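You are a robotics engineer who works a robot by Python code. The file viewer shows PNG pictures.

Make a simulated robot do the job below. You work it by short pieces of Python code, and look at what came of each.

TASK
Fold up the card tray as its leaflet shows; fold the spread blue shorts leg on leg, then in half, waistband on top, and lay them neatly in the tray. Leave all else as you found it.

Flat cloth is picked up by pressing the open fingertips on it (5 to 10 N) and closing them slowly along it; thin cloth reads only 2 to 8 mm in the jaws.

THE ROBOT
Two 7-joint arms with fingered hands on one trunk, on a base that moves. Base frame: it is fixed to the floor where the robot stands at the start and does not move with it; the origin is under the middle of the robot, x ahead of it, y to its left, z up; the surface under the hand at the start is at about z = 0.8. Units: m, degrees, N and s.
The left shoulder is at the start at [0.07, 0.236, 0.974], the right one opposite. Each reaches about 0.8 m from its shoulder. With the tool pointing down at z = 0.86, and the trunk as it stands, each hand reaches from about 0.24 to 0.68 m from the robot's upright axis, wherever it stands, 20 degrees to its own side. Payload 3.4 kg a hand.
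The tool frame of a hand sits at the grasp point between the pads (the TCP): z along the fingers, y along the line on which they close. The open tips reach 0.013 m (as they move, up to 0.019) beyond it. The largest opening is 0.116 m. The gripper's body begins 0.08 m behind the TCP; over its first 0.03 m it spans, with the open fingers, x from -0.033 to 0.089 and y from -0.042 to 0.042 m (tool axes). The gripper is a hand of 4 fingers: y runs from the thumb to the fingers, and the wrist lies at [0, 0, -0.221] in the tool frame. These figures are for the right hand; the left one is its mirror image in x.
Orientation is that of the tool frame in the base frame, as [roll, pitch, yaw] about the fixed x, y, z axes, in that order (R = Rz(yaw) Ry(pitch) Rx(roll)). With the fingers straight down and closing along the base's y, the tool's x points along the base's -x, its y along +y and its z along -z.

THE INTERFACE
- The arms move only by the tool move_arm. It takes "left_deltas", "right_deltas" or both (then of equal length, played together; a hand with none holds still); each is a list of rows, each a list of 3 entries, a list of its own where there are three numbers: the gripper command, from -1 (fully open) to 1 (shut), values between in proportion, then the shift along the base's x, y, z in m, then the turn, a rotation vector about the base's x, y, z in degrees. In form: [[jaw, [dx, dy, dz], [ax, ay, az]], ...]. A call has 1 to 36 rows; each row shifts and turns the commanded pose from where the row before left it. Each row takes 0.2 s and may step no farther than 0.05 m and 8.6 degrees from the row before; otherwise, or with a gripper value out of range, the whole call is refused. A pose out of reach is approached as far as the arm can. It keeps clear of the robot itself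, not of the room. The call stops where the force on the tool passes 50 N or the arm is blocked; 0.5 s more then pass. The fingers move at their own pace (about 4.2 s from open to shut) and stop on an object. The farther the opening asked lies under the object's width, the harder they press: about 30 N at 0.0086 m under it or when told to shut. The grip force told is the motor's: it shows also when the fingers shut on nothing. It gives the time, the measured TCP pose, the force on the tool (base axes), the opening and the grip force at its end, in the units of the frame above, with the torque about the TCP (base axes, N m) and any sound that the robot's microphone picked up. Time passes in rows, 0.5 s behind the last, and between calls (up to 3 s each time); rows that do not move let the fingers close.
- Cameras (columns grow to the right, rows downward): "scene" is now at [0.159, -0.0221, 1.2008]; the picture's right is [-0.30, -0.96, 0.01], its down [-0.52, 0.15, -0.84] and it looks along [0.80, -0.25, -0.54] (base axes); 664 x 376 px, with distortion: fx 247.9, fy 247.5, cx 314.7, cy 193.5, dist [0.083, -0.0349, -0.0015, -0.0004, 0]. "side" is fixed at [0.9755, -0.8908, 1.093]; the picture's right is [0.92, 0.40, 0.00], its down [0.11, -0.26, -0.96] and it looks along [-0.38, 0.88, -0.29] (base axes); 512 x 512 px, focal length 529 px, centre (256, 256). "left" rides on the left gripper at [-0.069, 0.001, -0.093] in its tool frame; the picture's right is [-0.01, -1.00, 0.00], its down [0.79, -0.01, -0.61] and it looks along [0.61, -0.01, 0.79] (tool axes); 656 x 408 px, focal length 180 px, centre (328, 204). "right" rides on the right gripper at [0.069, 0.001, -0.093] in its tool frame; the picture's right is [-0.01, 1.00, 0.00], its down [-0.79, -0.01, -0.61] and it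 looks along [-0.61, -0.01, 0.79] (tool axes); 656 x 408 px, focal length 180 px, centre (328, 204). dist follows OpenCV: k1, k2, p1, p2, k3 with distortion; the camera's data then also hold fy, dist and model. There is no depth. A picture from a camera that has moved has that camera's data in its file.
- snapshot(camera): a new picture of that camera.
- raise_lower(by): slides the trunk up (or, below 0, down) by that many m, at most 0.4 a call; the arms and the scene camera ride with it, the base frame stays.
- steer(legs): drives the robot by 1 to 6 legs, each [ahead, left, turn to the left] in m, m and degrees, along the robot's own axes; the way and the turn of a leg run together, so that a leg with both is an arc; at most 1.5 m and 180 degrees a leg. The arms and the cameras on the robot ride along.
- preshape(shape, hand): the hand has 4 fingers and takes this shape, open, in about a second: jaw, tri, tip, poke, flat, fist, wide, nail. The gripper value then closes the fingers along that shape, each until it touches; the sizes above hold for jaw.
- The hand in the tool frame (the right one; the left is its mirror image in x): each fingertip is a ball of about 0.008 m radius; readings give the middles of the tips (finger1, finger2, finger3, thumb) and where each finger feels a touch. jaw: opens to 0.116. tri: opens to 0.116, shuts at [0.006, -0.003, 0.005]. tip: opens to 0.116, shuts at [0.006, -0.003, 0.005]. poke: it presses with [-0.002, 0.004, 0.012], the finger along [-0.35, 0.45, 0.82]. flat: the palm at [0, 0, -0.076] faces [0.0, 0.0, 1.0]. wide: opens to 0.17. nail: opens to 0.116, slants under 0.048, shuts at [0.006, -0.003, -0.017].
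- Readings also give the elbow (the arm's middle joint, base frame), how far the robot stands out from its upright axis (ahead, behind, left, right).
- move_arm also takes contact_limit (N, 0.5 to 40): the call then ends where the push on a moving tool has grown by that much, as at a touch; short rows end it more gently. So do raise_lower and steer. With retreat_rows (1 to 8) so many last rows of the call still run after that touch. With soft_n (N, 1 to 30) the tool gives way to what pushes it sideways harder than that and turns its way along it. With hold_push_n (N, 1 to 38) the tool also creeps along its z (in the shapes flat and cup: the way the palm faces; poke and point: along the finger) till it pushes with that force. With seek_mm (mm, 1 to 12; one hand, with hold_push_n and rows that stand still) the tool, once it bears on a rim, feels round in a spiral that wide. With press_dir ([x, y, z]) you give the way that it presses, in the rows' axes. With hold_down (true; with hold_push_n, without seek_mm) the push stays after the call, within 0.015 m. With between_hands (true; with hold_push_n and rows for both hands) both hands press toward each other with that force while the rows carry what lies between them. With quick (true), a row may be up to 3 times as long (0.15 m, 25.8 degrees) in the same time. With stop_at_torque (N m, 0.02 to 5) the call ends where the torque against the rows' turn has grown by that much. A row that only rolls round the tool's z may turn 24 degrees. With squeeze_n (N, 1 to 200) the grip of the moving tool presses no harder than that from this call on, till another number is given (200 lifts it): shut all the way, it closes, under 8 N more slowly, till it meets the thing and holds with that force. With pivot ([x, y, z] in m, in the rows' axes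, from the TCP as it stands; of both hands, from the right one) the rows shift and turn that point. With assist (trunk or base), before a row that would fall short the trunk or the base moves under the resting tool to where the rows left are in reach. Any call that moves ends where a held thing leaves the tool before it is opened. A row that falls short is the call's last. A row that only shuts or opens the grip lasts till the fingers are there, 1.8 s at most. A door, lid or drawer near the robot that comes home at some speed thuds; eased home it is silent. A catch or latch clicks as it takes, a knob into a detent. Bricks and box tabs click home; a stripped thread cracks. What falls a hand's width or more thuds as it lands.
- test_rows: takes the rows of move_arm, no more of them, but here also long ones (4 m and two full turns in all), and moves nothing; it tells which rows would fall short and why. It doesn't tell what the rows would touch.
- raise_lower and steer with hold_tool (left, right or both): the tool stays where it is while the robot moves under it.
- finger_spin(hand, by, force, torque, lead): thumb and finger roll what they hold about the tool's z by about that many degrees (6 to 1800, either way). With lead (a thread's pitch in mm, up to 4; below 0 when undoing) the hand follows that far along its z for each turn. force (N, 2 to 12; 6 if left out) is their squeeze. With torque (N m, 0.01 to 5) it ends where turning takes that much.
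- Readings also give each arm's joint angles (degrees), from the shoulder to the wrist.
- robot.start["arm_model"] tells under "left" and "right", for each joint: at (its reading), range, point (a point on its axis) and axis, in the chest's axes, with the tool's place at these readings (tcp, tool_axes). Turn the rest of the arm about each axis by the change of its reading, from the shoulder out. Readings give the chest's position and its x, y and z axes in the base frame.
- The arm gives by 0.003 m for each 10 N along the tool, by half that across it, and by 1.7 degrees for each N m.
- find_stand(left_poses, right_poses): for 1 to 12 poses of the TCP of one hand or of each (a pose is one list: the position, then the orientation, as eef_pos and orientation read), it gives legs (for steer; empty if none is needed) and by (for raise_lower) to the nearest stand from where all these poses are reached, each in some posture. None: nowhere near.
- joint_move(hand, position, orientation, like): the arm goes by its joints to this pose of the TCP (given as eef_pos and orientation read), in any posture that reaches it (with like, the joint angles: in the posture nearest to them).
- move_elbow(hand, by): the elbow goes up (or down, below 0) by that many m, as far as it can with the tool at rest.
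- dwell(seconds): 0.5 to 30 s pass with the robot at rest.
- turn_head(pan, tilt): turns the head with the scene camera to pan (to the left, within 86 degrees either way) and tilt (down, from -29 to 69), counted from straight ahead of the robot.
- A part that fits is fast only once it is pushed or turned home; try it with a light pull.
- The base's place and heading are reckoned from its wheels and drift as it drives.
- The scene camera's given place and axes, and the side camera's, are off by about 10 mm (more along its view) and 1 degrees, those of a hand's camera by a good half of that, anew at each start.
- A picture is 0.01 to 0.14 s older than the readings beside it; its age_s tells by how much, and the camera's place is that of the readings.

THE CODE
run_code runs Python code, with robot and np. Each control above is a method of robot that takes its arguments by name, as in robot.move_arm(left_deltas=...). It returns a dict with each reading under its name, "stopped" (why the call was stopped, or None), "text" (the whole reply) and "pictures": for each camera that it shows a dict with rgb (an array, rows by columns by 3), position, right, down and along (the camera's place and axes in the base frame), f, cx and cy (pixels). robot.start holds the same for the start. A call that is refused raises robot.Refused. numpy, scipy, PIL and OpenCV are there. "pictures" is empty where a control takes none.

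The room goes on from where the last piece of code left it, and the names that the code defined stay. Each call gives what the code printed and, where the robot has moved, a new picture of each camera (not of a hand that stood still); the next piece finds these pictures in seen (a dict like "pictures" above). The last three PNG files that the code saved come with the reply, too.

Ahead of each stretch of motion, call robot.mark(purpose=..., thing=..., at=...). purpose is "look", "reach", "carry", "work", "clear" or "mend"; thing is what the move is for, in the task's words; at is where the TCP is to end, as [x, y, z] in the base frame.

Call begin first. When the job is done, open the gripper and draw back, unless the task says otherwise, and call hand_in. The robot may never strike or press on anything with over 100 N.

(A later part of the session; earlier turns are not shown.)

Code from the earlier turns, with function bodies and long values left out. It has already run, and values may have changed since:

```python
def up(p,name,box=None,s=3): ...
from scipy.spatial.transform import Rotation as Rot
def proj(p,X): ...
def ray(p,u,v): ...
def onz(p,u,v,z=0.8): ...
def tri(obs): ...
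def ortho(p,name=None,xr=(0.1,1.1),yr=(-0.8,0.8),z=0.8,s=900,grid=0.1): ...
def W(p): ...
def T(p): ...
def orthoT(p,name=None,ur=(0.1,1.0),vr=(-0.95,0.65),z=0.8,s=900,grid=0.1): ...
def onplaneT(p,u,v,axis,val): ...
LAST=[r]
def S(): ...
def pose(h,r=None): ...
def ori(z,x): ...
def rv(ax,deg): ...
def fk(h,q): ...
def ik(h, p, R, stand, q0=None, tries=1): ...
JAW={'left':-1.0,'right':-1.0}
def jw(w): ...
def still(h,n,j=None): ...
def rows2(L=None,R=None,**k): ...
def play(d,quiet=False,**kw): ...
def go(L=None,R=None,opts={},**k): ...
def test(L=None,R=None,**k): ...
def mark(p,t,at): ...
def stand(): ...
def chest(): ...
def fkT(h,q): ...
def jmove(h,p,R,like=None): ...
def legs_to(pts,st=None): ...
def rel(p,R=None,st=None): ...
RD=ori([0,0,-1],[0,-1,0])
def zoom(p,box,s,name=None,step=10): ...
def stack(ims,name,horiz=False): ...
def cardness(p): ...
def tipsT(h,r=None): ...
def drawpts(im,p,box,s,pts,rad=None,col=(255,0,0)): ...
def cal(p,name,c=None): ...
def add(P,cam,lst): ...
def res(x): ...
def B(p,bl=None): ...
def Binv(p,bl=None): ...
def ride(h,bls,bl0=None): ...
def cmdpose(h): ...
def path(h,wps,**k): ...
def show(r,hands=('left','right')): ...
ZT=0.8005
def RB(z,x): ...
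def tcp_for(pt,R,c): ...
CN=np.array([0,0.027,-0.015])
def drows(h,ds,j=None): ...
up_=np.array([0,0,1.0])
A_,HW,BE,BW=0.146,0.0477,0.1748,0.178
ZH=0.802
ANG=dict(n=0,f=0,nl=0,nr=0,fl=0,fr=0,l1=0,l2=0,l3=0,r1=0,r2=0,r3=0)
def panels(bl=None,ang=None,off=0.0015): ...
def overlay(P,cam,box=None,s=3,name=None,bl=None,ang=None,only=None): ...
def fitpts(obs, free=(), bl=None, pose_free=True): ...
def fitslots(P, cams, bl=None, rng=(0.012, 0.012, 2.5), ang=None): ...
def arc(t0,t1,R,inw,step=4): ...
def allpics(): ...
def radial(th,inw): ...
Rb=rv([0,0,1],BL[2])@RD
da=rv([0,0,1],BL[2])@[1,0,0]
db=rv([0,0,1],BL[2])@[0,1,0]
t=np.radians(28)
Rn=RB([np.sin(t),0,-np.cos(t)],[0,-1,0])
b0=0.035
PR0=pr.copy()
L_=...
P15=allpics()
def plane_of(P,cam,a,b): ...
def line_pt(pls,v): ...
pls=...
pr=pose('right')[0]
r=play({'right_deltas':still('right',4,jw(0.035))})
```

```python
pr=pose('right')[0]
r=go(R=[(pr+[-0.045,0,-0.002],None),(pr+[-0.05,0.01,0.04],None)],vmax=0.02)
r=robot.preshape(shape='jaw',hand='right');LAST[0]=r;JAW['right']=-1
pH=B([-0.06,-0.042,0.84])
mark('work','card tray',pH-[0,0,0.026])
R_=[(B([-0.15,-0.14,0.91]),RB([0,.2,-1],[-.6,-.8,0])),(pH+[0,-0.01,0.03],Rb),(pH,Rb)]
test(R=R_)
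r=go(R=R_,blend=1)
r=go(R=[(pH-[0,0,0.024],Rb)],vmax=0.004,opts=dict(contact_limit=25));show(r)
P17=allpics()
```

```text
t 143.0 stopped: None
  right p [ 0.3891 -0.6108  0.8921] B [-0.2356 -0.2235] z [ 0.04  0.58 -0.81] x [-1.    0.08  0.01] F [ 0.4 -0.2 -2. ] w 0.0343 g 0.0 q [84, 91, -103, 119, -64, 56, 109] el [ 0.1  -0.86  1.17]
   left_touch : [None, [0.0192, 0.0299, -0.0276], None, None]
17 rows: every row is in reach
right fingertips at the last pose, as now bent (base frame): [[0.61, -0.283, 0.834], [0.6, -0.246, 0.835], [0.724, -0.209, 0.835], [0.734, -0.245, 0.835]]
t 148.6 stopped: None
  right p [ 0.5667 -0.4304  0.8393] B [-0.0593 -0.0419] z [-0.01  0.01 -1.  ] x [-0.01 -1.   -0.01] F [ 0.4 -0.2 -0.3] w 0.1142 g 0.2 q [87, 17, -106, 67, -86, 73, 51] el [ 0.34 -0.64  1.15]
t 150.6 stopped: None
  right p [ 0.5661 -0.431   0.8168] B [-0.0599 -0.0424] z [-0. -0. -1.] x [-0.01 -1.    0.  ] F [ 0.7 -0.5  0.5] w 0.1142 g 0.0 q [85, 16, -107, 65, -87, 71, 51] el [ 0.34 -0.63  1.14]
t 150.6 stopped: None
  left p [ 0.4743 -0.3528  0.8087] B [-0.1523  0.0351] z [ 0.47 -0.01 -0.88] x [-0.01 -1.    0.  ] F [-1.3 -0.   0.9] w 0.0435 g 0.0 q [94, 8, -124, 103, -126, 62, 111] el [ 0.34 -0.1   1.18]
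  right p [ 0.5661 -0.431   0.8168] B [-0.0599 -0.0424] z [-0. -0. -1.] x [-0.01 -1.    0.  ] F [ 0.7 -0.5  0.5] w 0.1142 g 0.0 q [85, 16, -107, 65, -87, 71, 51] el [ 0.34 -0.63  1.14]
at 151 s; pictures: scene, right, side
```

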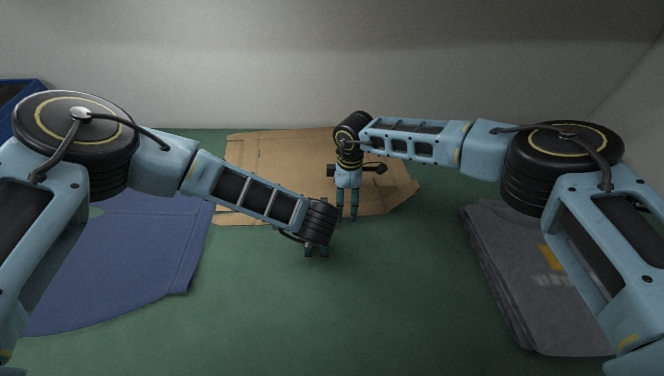

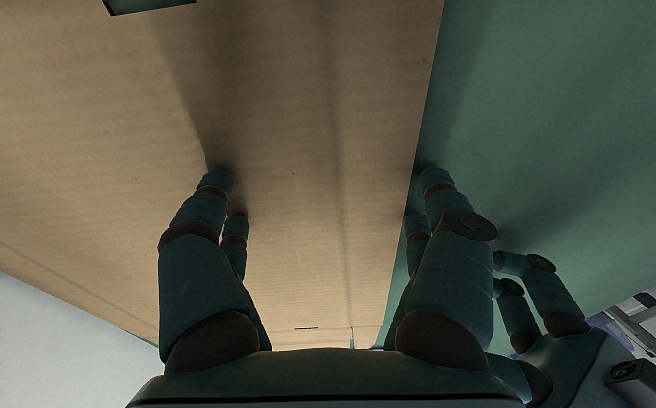

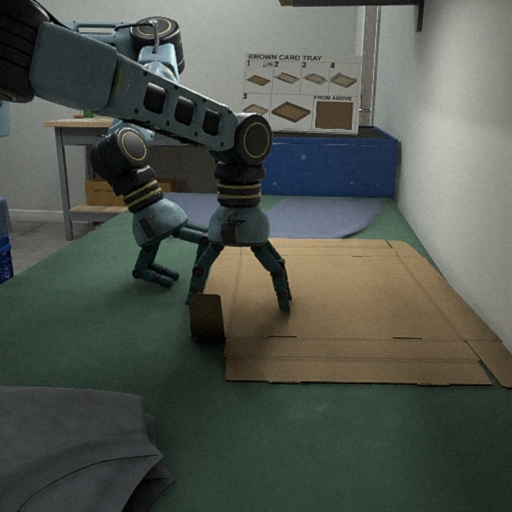

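```python
BL,_=fitpts([(P17,'side','slot-1-1',(1,2,.5),267.5,336.5),(P17,'side','slot1-1',(1,2,.5),422,338),(P17,'side','r3',3,226,379.5),(P17,'right','n',(2,3,None),443,0),(P17,'right','n',(2,3,None),416,165),(P17,'right','n',(2,3,None),384,318)],bl=[0.69,-0.385,6])
BL=fitslots(P17,['left','right','side','scene'],rng=(0.003,0.004,0.6));print(BL)
stack([overlay(P17,'scene',(180,110,460,260),5,ang=dict(nr=50)),overlay(P17,'side',(150,220,512,420),3.8,ang=dict(nr=50))],'a.png')
overlay(P17,'left',s=2,name='b.png',ang=dict(nr=50))
```

```text
fit [ 0.6942 -0.3482  5.6382] {} res [-0.4 -0.2 -0.4 -0.2  0.1  0.5 -0.9  1.8 -0.8]
slots fit [ 0.6962 -0.3476  4.7891] -19.8
[ 0.6962 -0.3476  4.7891]
at 151 s; pictures: a.png, b.png
```

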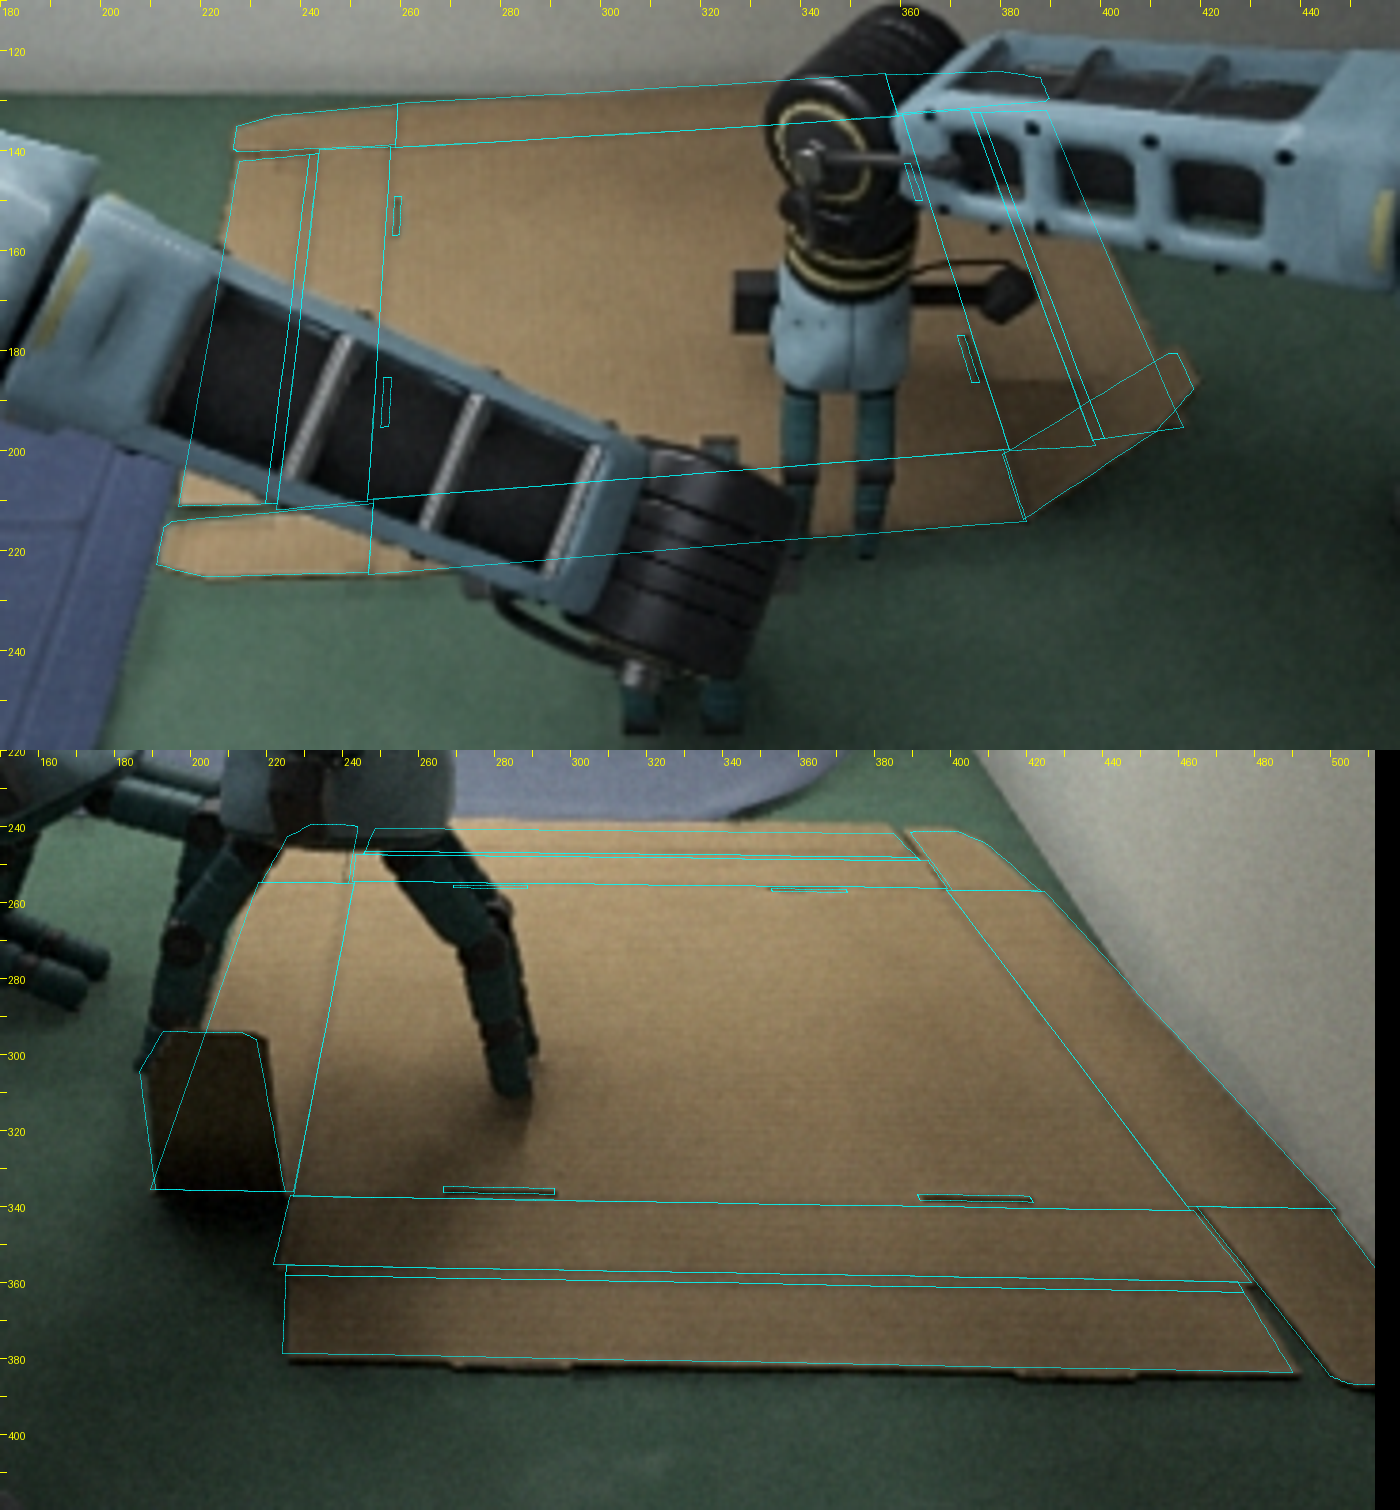

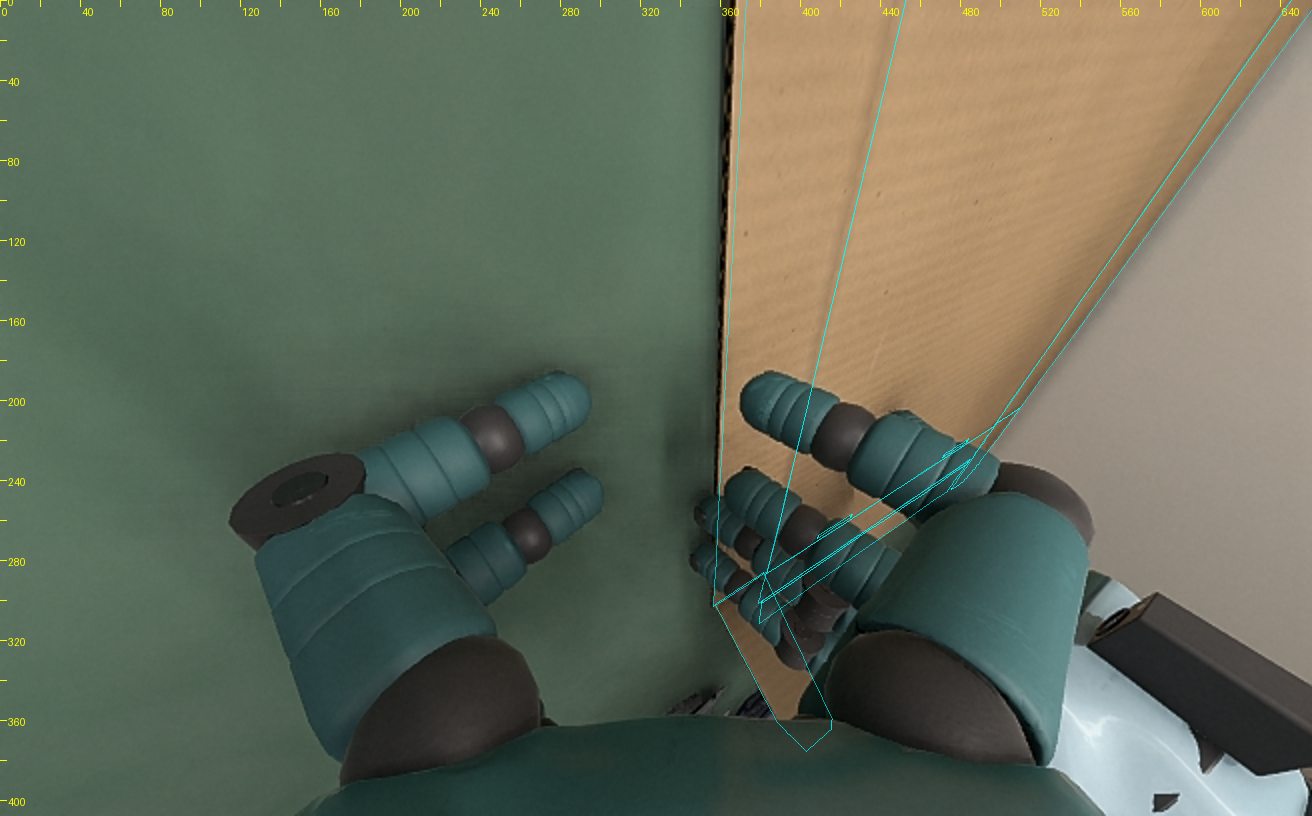

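```python
BL,g=fitpts([(P17,'side','slot-1-1',(1,2,.5),267.5,336.5),(P17,'side','slot1-1',(1,2,.5),422,338),(P17,'side','r3',3,226,379.5),(P17,'right','n',(2,3,None),443,0),(P17,'right','n',(2,3,None),416,165),(P17,'left','n',(2,3,None),368,0),(P17,'side','nr',3,193.5,294),(P17,'side','nr',2,217.5,294.5)],free=['nr'],bl=[0.694,-0.348,5.6]);ANG.update(g)
SHAPE={'left':'nail','right':'jaw'}
def tip_yz(shape,w):
    if shape=='nail' and w<0.05: return (0.006+w*0.48,-0.018+w*0.07)
    return (0.007+w*0.51,0.0045)
def spheres(h,w,shape=None):
    y,z=tip_yz(shape or SHAPE[h],w);J=np.array([0.022,-0.080]);Tp=np.array([y,z]);d=Tp-J;D=min(np.linalg.norm(d),0.0989);e=d/np.linalg.norm(d)
    a=(0.052**2-0.047**2+D*D)/(2*D);K=J+a*e+np.sqrt(max(0.052**2-a*a,0))*np.array([e[1],-e[0]]);out=[];m=1 if h=='right' else -1
    for sx in(-1,1):
        for sy in(-1,1):
            for t in np.linspace(0,1,6): q=Tp+(K-Tp)*t;out.append([sx*.019,sy*q[0],q[1],0.0075+0.003*t])
            for t in(.25,.5,.75,1): q=K+(J-K)*t;out.append([sx*.019,sy*q[0],q[1],0.011])
    for x in(-.018,0,.018):
        for yy in(-.027,0,.027):
            for zz in(-.091,-.115): out.append([x,yy,zz,.016])
    out+=[[0,0,-.15,.036],[0,0,-.185,.036],[0,0,-.221,.05],[m*.072,0,-.1,.02],[m*.05,0,-.115,.012],[-m*.04,0,-.095,.012],[-m*.04,0,-.118,.012]]
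    return np.array(out)
def dpoly(X,V):
    n=np.cross(V[1]-V[0],V[-1]-V[0]);n/=np.linalg.norm(n);h=(X-V[0])@n;ins=np.ones(len(X),bool);de=np.full(len(X),9.)
    for i in range(len(V)):
        a,b=V[i],V[(i+1)%len(V)];e=b-a;ins&=(np.cross(e,X-a)@n)>=0
        t=np.clip((X-a)@e/(e@e),0,1);de=np.minimum(de,np.linalg.norm(X-a-t[:,None]*e,axis=1))
    return np.where(ins,np.abs(h),de)
def clear(d,ang=None,bl=None,thr=0.012,w0={}):
    Q={k:v for k,v in panels(bl,ang,0).items() if 'slot' not in k}
    Q['shirt']=np.array([[0.2,-1.1,0.835],[0.57,-1.1,0.835],[0.57,-0.72,0.835],[0.2,-0.72,0.835]])
    st={h:[*cmdpose(h),w0.get(h,S()[h+'_grip_width'])] for h in('left','right')};n=len(next(iter(d.values())));log={}
    for i in range(n):
        for half in(0,1):
            SP={}
            for h in st:
                if h+'_deltas' in d:
                    j,dp,dr=d[h+'_deltas'][i];s=st[h];s[0]=s[0]+T(dp)/2;s[1]=Rot.from_rotvec(np.radians(T(dr))/2).as_matrix()@s[1];s[2]+=np.clip((1-j)*0.058-s[2],-.003,.003)
                sp=spheres(h,st[h][2]);X=st[h][0]+sp[:,:3]@st[h][1].T;SP[h]=(X,sp[:,3])
                if h+'_deltas' in d:
                    for k,V in Q.items(): log.setdefault((h,k),[]).append((dpoly(X,V)-sp[:,3]-0.0015).min())
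                    log.setdefault((h,'table'),[]).append((X[:,2]-sp[:,3]-ZT).min())
            log.setdefault(('hands',''),[]).append((np.linalg.norm(SP['left'][0][:,None]-SP['right'][0][None],axis=2)-SP['left'][1][:,None]-SP['right'][1][None]).min())
    for k,v in log.items():
        v=np.array(v)
        if v.min()<thr: print('  near',k,'min %.1f mm at row %d of %d, end %.1f'%(v.min()*1000,v.argmin()//2+1,n,v[-1]*1000))
def plan(L=None,R=None,ang=None,**k):
    d=rows2(L,R,**k);t=robot.test_rows(**{a:b[:36] for a,b in d.items()})['text'].split('\n')
    print(len(next(iter(d.values()))),'rows:',[l for l in t if 'fingertips' not in l]);clear(d,ang);return d
def axes():
    global Rb,da,db
    Rb=rv([0,0,1],BL[2])@RD;da=rv([0,0,1],BL[2])@[1,0,0];db=rv([0,0,1],BL[2])@[0,1,0]
axes()
th=np.radians(ANG['nr']);ed=-db*np.cos(th)+up_*np.sin(th)
Q=B([-0.166,-BE,ZH])+0.08*ed
t=np.radians(32);Re3=RB([0,np.sin(t),-np.cos(t)],[-1,0,0]);pQ=tcp_for(Q,Re3,[-0.019,0,0.0045])
pr=pose('right')[0]
d=plan(R=[(pr+[0,0,0.05],None,jw(0.04)),(pr+[-0.02,-0.05,0.115],RB([0,.1,-1],[-.4,-1,0])),(pQ-0.075*Re3[:,2]+[0,0.01,0.01],Re3),(pQ-0.03*Re3[:,2],Re3),(pQ,Re3)],blend=1,vmax=0.025)
```

```text
fit [ 0.6946 -0.348   5.5779] {'nr': 50.6} res [-0.2 -0.3 -0.2 -0.2  0.3  0.3 -0.5  2.3 -0.7  0.8  0.1 -2.1 -0.2]
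21 rows: ['every row is in reach']
  near ('right', 'base') min 7.9 mm at row 1 of 21, end 73.6
  near ('right', 'n') min 8.3 mm at row 1 of 21, end 72.2
  near ('right', 'table') min 10.9 mm at row 1 of 21, end 41.3
at 151 s; pictures: scene, side
```

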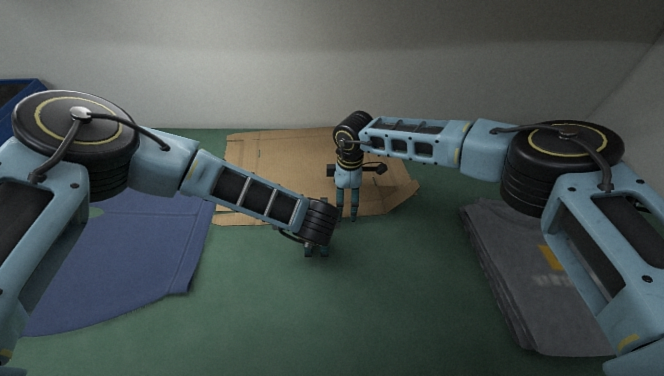

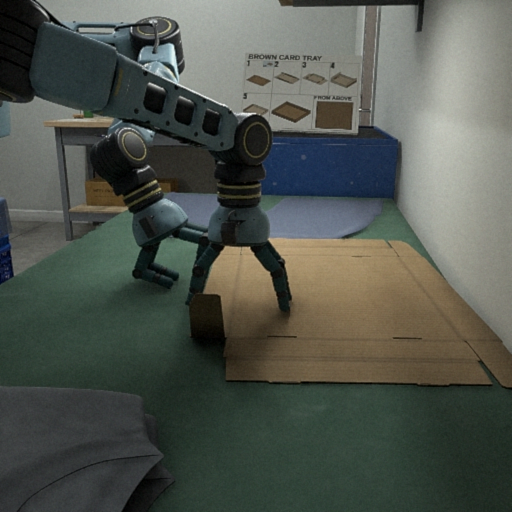

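```python
mark('mend','card tray',pQ)
pl=pose('left')[0]
d['left_deltas']=path('left',[(pl+[-0.075,-0.005,0.008],None)],n=8)+still('left',len(d['right_deltas'])-8)
clear(d)
r=play(d)
r=play({'right_deltas':still('right',3,1.0)},squeeze_n=14)
```

```text
near ('left', 'table') min 1.3 mm at row 1 of 21, end 9.2
  near ('right', 'base') min 7.9 mm at row 1 of 21, end 73.6
  near ('right', 'n') min 8.3 mm at row 1 of 21, end 72.2
  near ('right', 'table') min 10.9 mm at row 1 of 21, end 41.3
t 155.9 stopped: None
  right p [ 0.5322 -0.5922  0.8675] B [-0.1854 -0.2272] z [-0.05  0.52 -0.85] x [-1.  -0.1  0. ] F [ 0.7  0.2 -0.8] w 0.0394 g 0.0 q [81, 56, -97, 78, -60, 67, 96] el [ 0.25 -0.8   1.14]
  left p [ 0.3985 -0.3581  0.8172] B [-0.2957  0.0188] z [ 0.47 -0.01 -0.88] x [-0.01 -1.    0.  ] F [-0.9 -0.   1. ] w 0.0435 g 0.0 q [94, 6, -124, 115, -130, 71, 123] el [ 0.34 -0.11  1.18]
t 157.9 stopped: None
  right p [ 0.5322 -0.5921  0.8675] B [-0.1854 -0.2271] z [-0.05  0.52 -0.85] x [-1.  -0.1  0. ] F [ 0.9  0.6 -1.7] w 0.0 g 2.7 q [81, 56, -97, 78, -60, 67, 96] el [ 0.25 -0.8   1.14]
   left_mean force : [-0.92, -0.36, 0.89]
   right_mean force : [0.63, 0.41, -0.88]
   right_touch : [None, [-0.0182, 0.0004, 0.0061], [-0.0202, -0.0039, 0.004], None]
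at 158 s; pictures: scene, right, left, side
```

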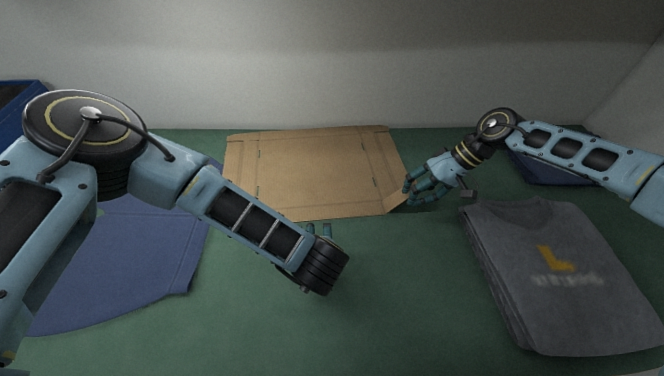

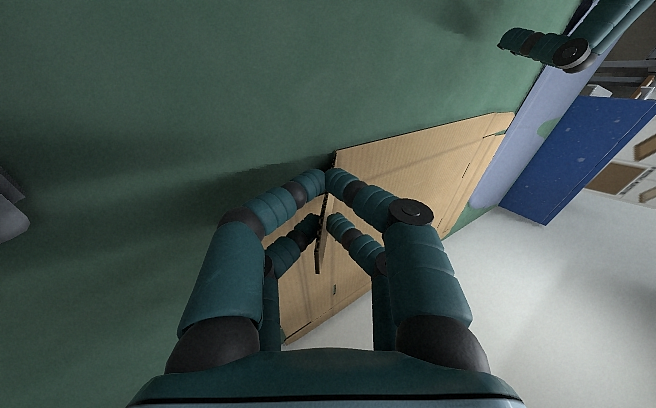

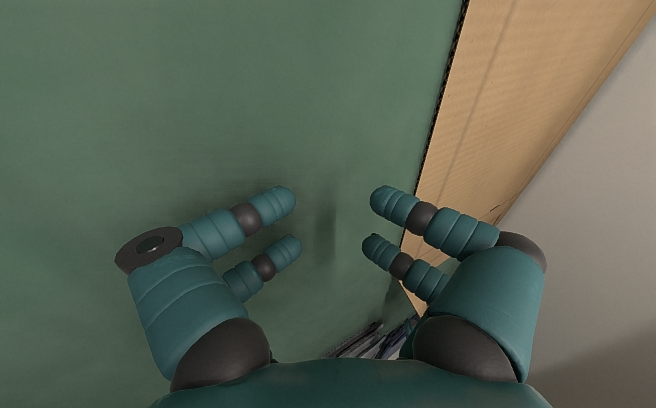

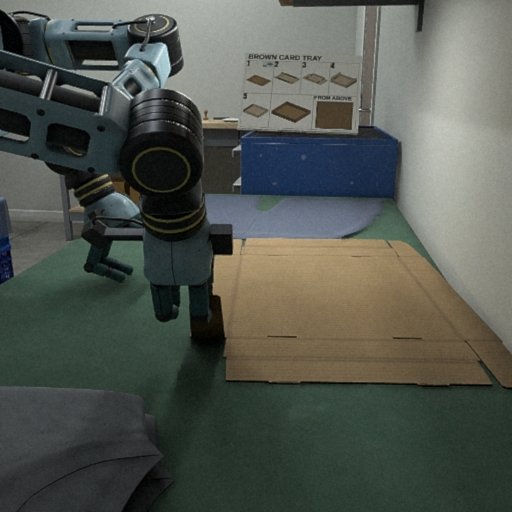

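```python
pr=pose('right')[0]
mark('mend','card tray',pr+[-0.10,-0.038,0])
r=go(R=[(pr+[-0.02,-0.025,0],None),(pr+[-0.10,-0.038,-0.003],None)],vmax=0.01)
P18=allpics()
BL=fitslots(P18,['scene','side','right'],bl=[0.628,-0.41,-1],rng=(0.015,0.015,3.5))
stack([overlay(P18,'scene',(180,120,480,270),4.6),overlay(P18,'side',(90,220,512,430),3.3)],'a.png')
```

```text
t 161.1 stopped: None
  right p [ 0.4332 -0.6301  0.8636] B [-0.2876 -0.2553] z [-0.05  0.52 -0.85] x [-1.  -0.1  0. ] F [ 1.7  0.9 -0.7] w 0.0 g 3.0 q [82, 78, -101, 102, -63, 63, 97] el [ 0.16 -0.85  1.16]
   right_touch : [None, [-0.018, 0.0001, 0.0057], [-0.0185, -0.0042, 0.0034], None]
slots fit [ 0.6308 -0.4066 -3.1292] -29.9
at 161 s; pictures: scene, right, side, a.png
```

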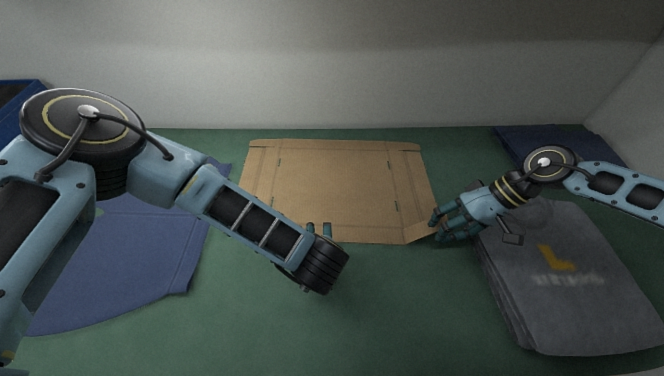

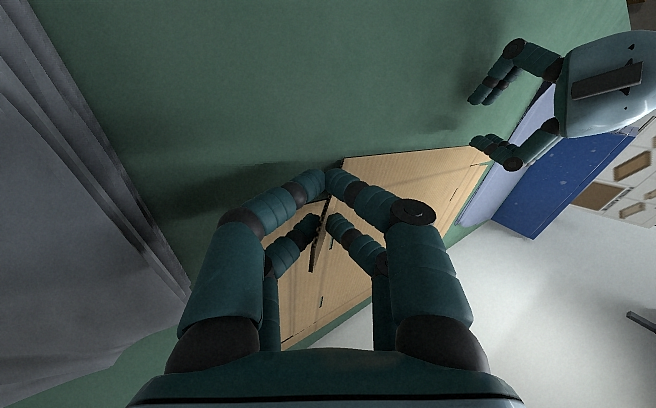

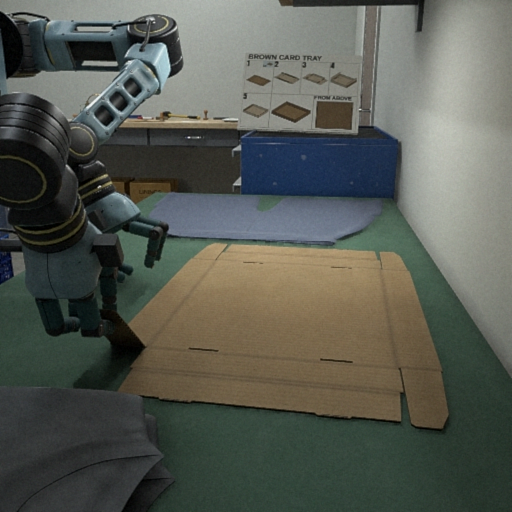

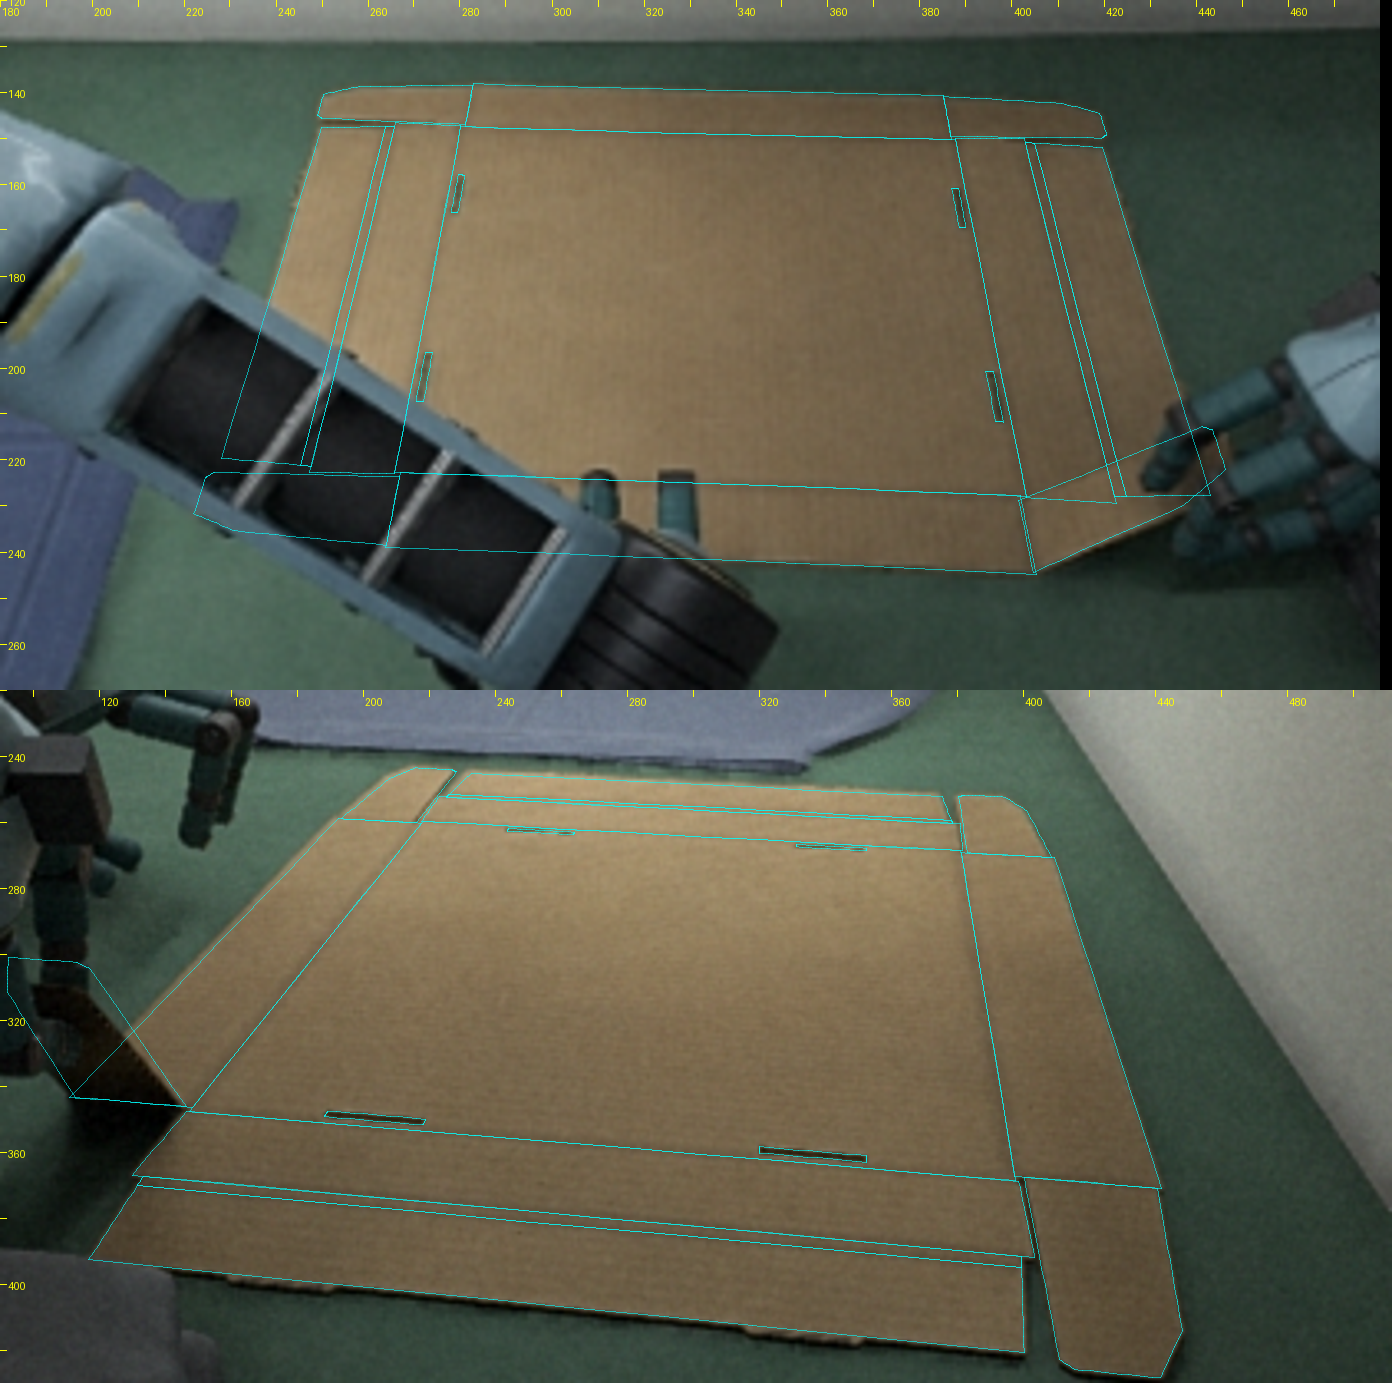

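```python
axes();t=np.radians(28);Rn=RB([np.sin(t),0,-np.cos(t)],[0,-1,0]);b0=0.035
pr=pose('right')[0];PR0=pr.copy()
mark('reach','card tray',tcp_for(B([-0.184,b0,0.81]),Rn,CN))
r=go(L=[(tcp_for(B([-0.235,b0,0.813]),Rn,CN),Rn)],R=[(pr+[0,0.008,0.045],None)],vmax=0.012)
P19=allpics()
stack([zoom(P19['side'],(90,225,260,400),4.4),zoom(P19['right'],(320,70,520,245),4.4)],'a.png',True)
```

```text
t 163.4 stopped: None
  left p [ 0.4282 -0.3605  0.8126] B [-0.2048  0.0349] z [ 0.47 -0.02 -0.88] x [-0.05 -1.    0.  ] F [-1.2 -0.4  1.5] w 0.0435 g 0.0 q [94, 7, -124, 111, -129, 67, 117] el [ 0.34 -0.1   1.18]
  right p [ 0.4331 -0.6223  0.9083] B [-0.1857 -0.2262] z [-0.05  0.52 -0.85] x [-1.  -0.1  0. ] F [ 0.8  0.5 -1.7] w 0.0 g 2.7 q [86, 80, -98, 106, -63, 68, 103] el [ 0.15 -0.85  1.16]
   right_touch : [None, [-0.0176, -0.0008, 0.0052], [-0.0205, -0.0043, 0.0052], None]
at 163 s; pictures: scene, right, left, side, a.png
```

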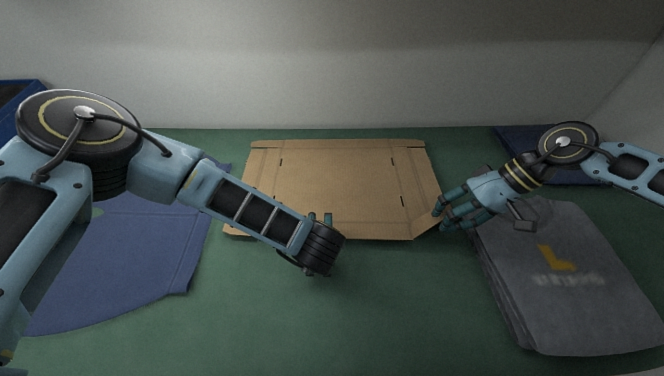

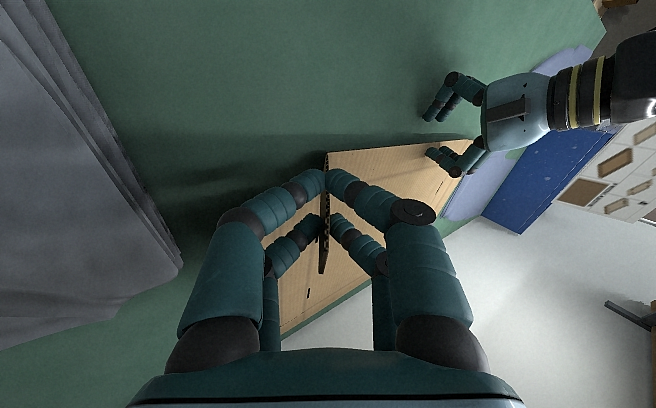

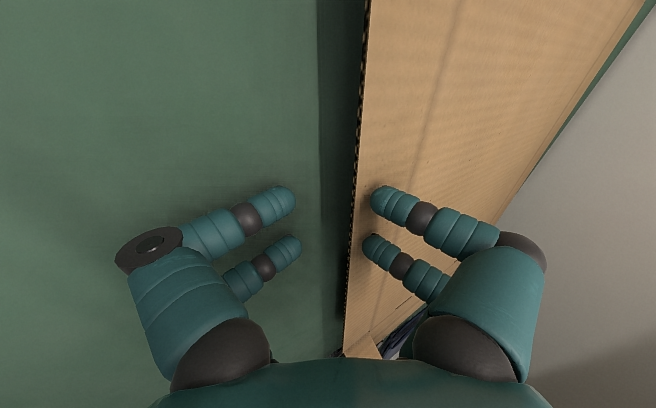

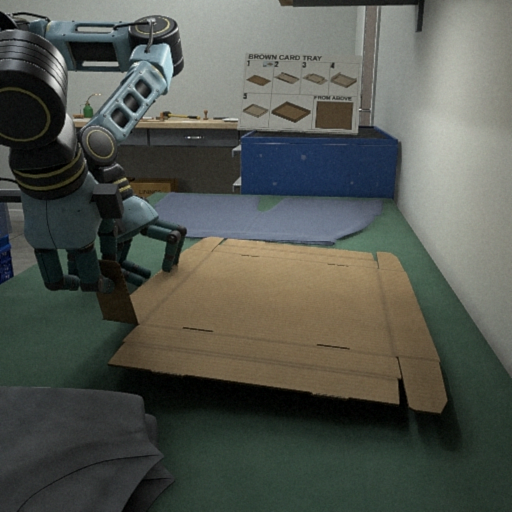

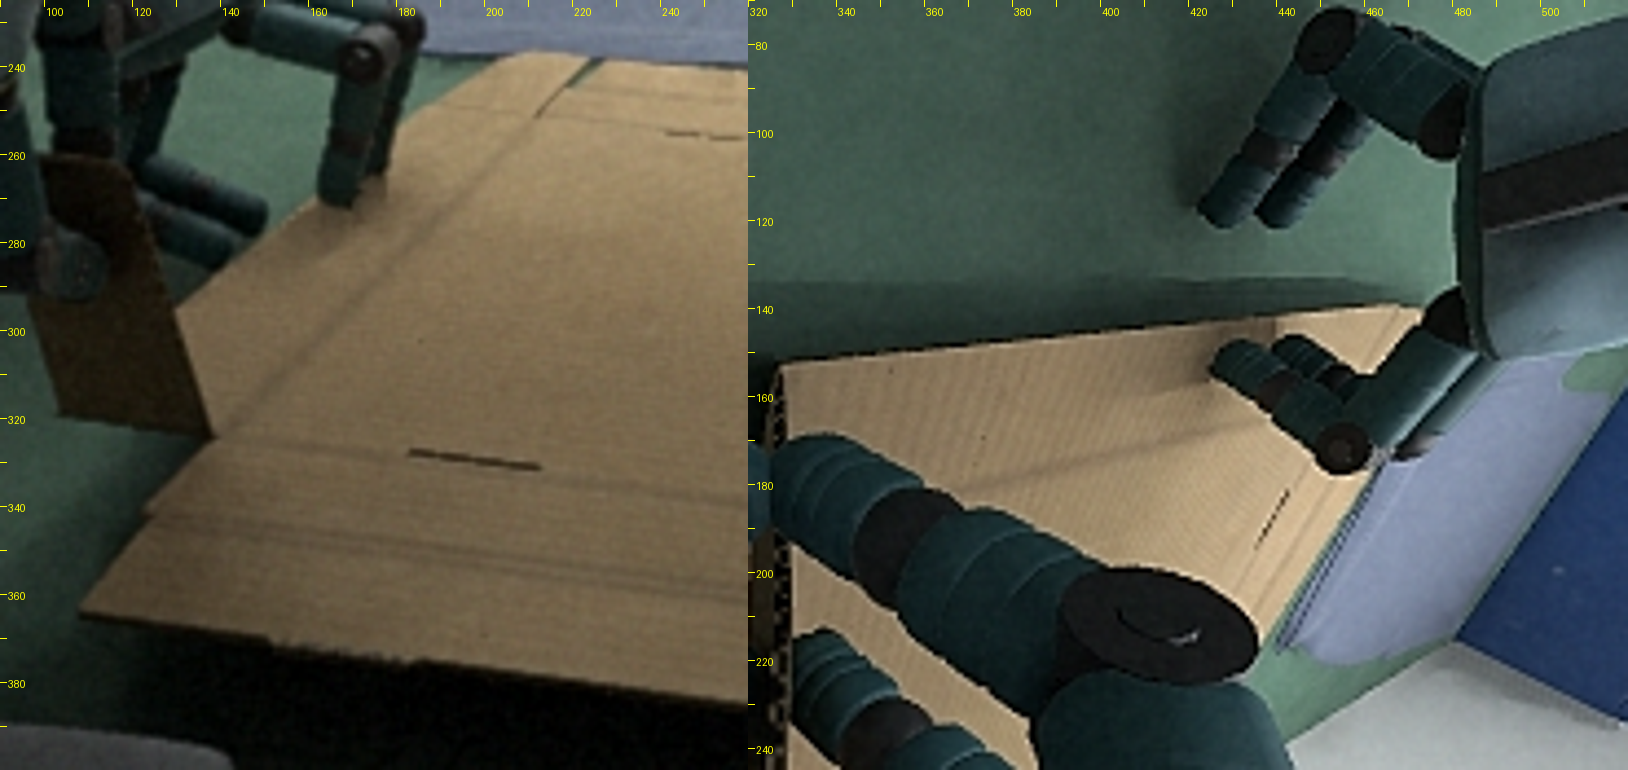

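```python
pr=pose('right')[0]
r=go(L=[(tcp_for(B([-0.205,b0,0.8105]),Rn,CN),Rn),(tcp_for(B([-0.185,b0,0.810]),Rn,CN),Rn)],R=[(pr+[0,-0.001,-0.005],None)],vmax=0.01)
mark('clear','card tray',pr+[0,-0.03,0.06])
r=go(R=[(PR0+[0,0.003,0.021],None)],vmax=0.008)
r=play({'right_deltas':still('right',2,jw(0.035))})
pr,Rr=pose('right')
r=go(R=[(pr-0.05*Rr[:,2],None),(pr-0.06*Rr[:,2]+[0,0.02,0.05],None)],vmax=0.02)
P20=allpics()
stack([overlay(P20,'scene',(180,120,480,270),4.6),overlay(P20,'side',(90,220,512,430),3.3)],'a.png')
```

```text
t 165.2 stopped: None
  left p [ 0.4788 -0.3634  0.8088] B [-0.1542  0.0349] z [ 0.47 -0.03 -0.88] x [-0.06 -1.    0.  ] F [-1.5  0.2  0.6] w 0.0435 g 0.0 q [94, 7, -124, 101, -126, 61, 108] el [ 0.34 -0.1   1.18]
  right p [ 0.4333 -0.6229  0.9023] B [-0.1854 -0.2268] z [-0.05  0.52 -0.85] x [-1.  -0.1  0. ] F [ 0.7  0.3 -1.6] w 0.0 g 2.7 q [85, 79, -98, 106, -63, 68, 102] el [ 0.15 -0.85  1.16]
   right_touch : [None, [-0.018, -0.0006, 0.0049], [-0.0206, -0.004, 0.0051], None]
t 166.5 stopped: None
  right p [ 0.4335 -0.6272  0.8847] B [-0.185  -0.2311] z [-0.05  0.52 -0.85] x [-1.  -0.1  0. ] F [-0.2 -0.2  0.1] w 0.0 g 2.6 q [83, 79, -99, 104, -63, 66, 100] el [ 0.15 -0.85  1.16]
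   left_touch : [None, [0.0196, 0.0345, -0.0339], None, None]
   right_touch : [None, [-0.0187, -0.0006, 0.0047], [-0.0198, -0.0038, 0.0044], None]
t 167.6 stopped: None
  right p [ 0.4334 -0.627   0.8844] B [-0.1851 -0.2309] z [-0.05  0.52 -0.85] x [-1.  -0.1  0. ] F [ 0.4  0.5 -0.9] w 0.034 g 0.0 q [83, 79, -99, 104, -63, 66, 100] el [ 0.15 -0.85  1.16]
   left_mean force : [-1.39, -0.1, 0.04]
   right_mean force : [0.15, 0.27, -0.41]
t 169.7 stopped: None
  right p [ 0.4361 -0.6386  0.9848] B [-0.1817 -0.2423] z [-0.05  0.52 -0.85] x [-1.  -0.1  0. ] F [ 0.3  0.2 -1.6] w 0.034 g 0.1 q [91, 82, -90, 106, -60, 80, 106] el [ 0.14 -0.85  1.18]
at 170 s; pictures: scene, right, left, side, a.png
```

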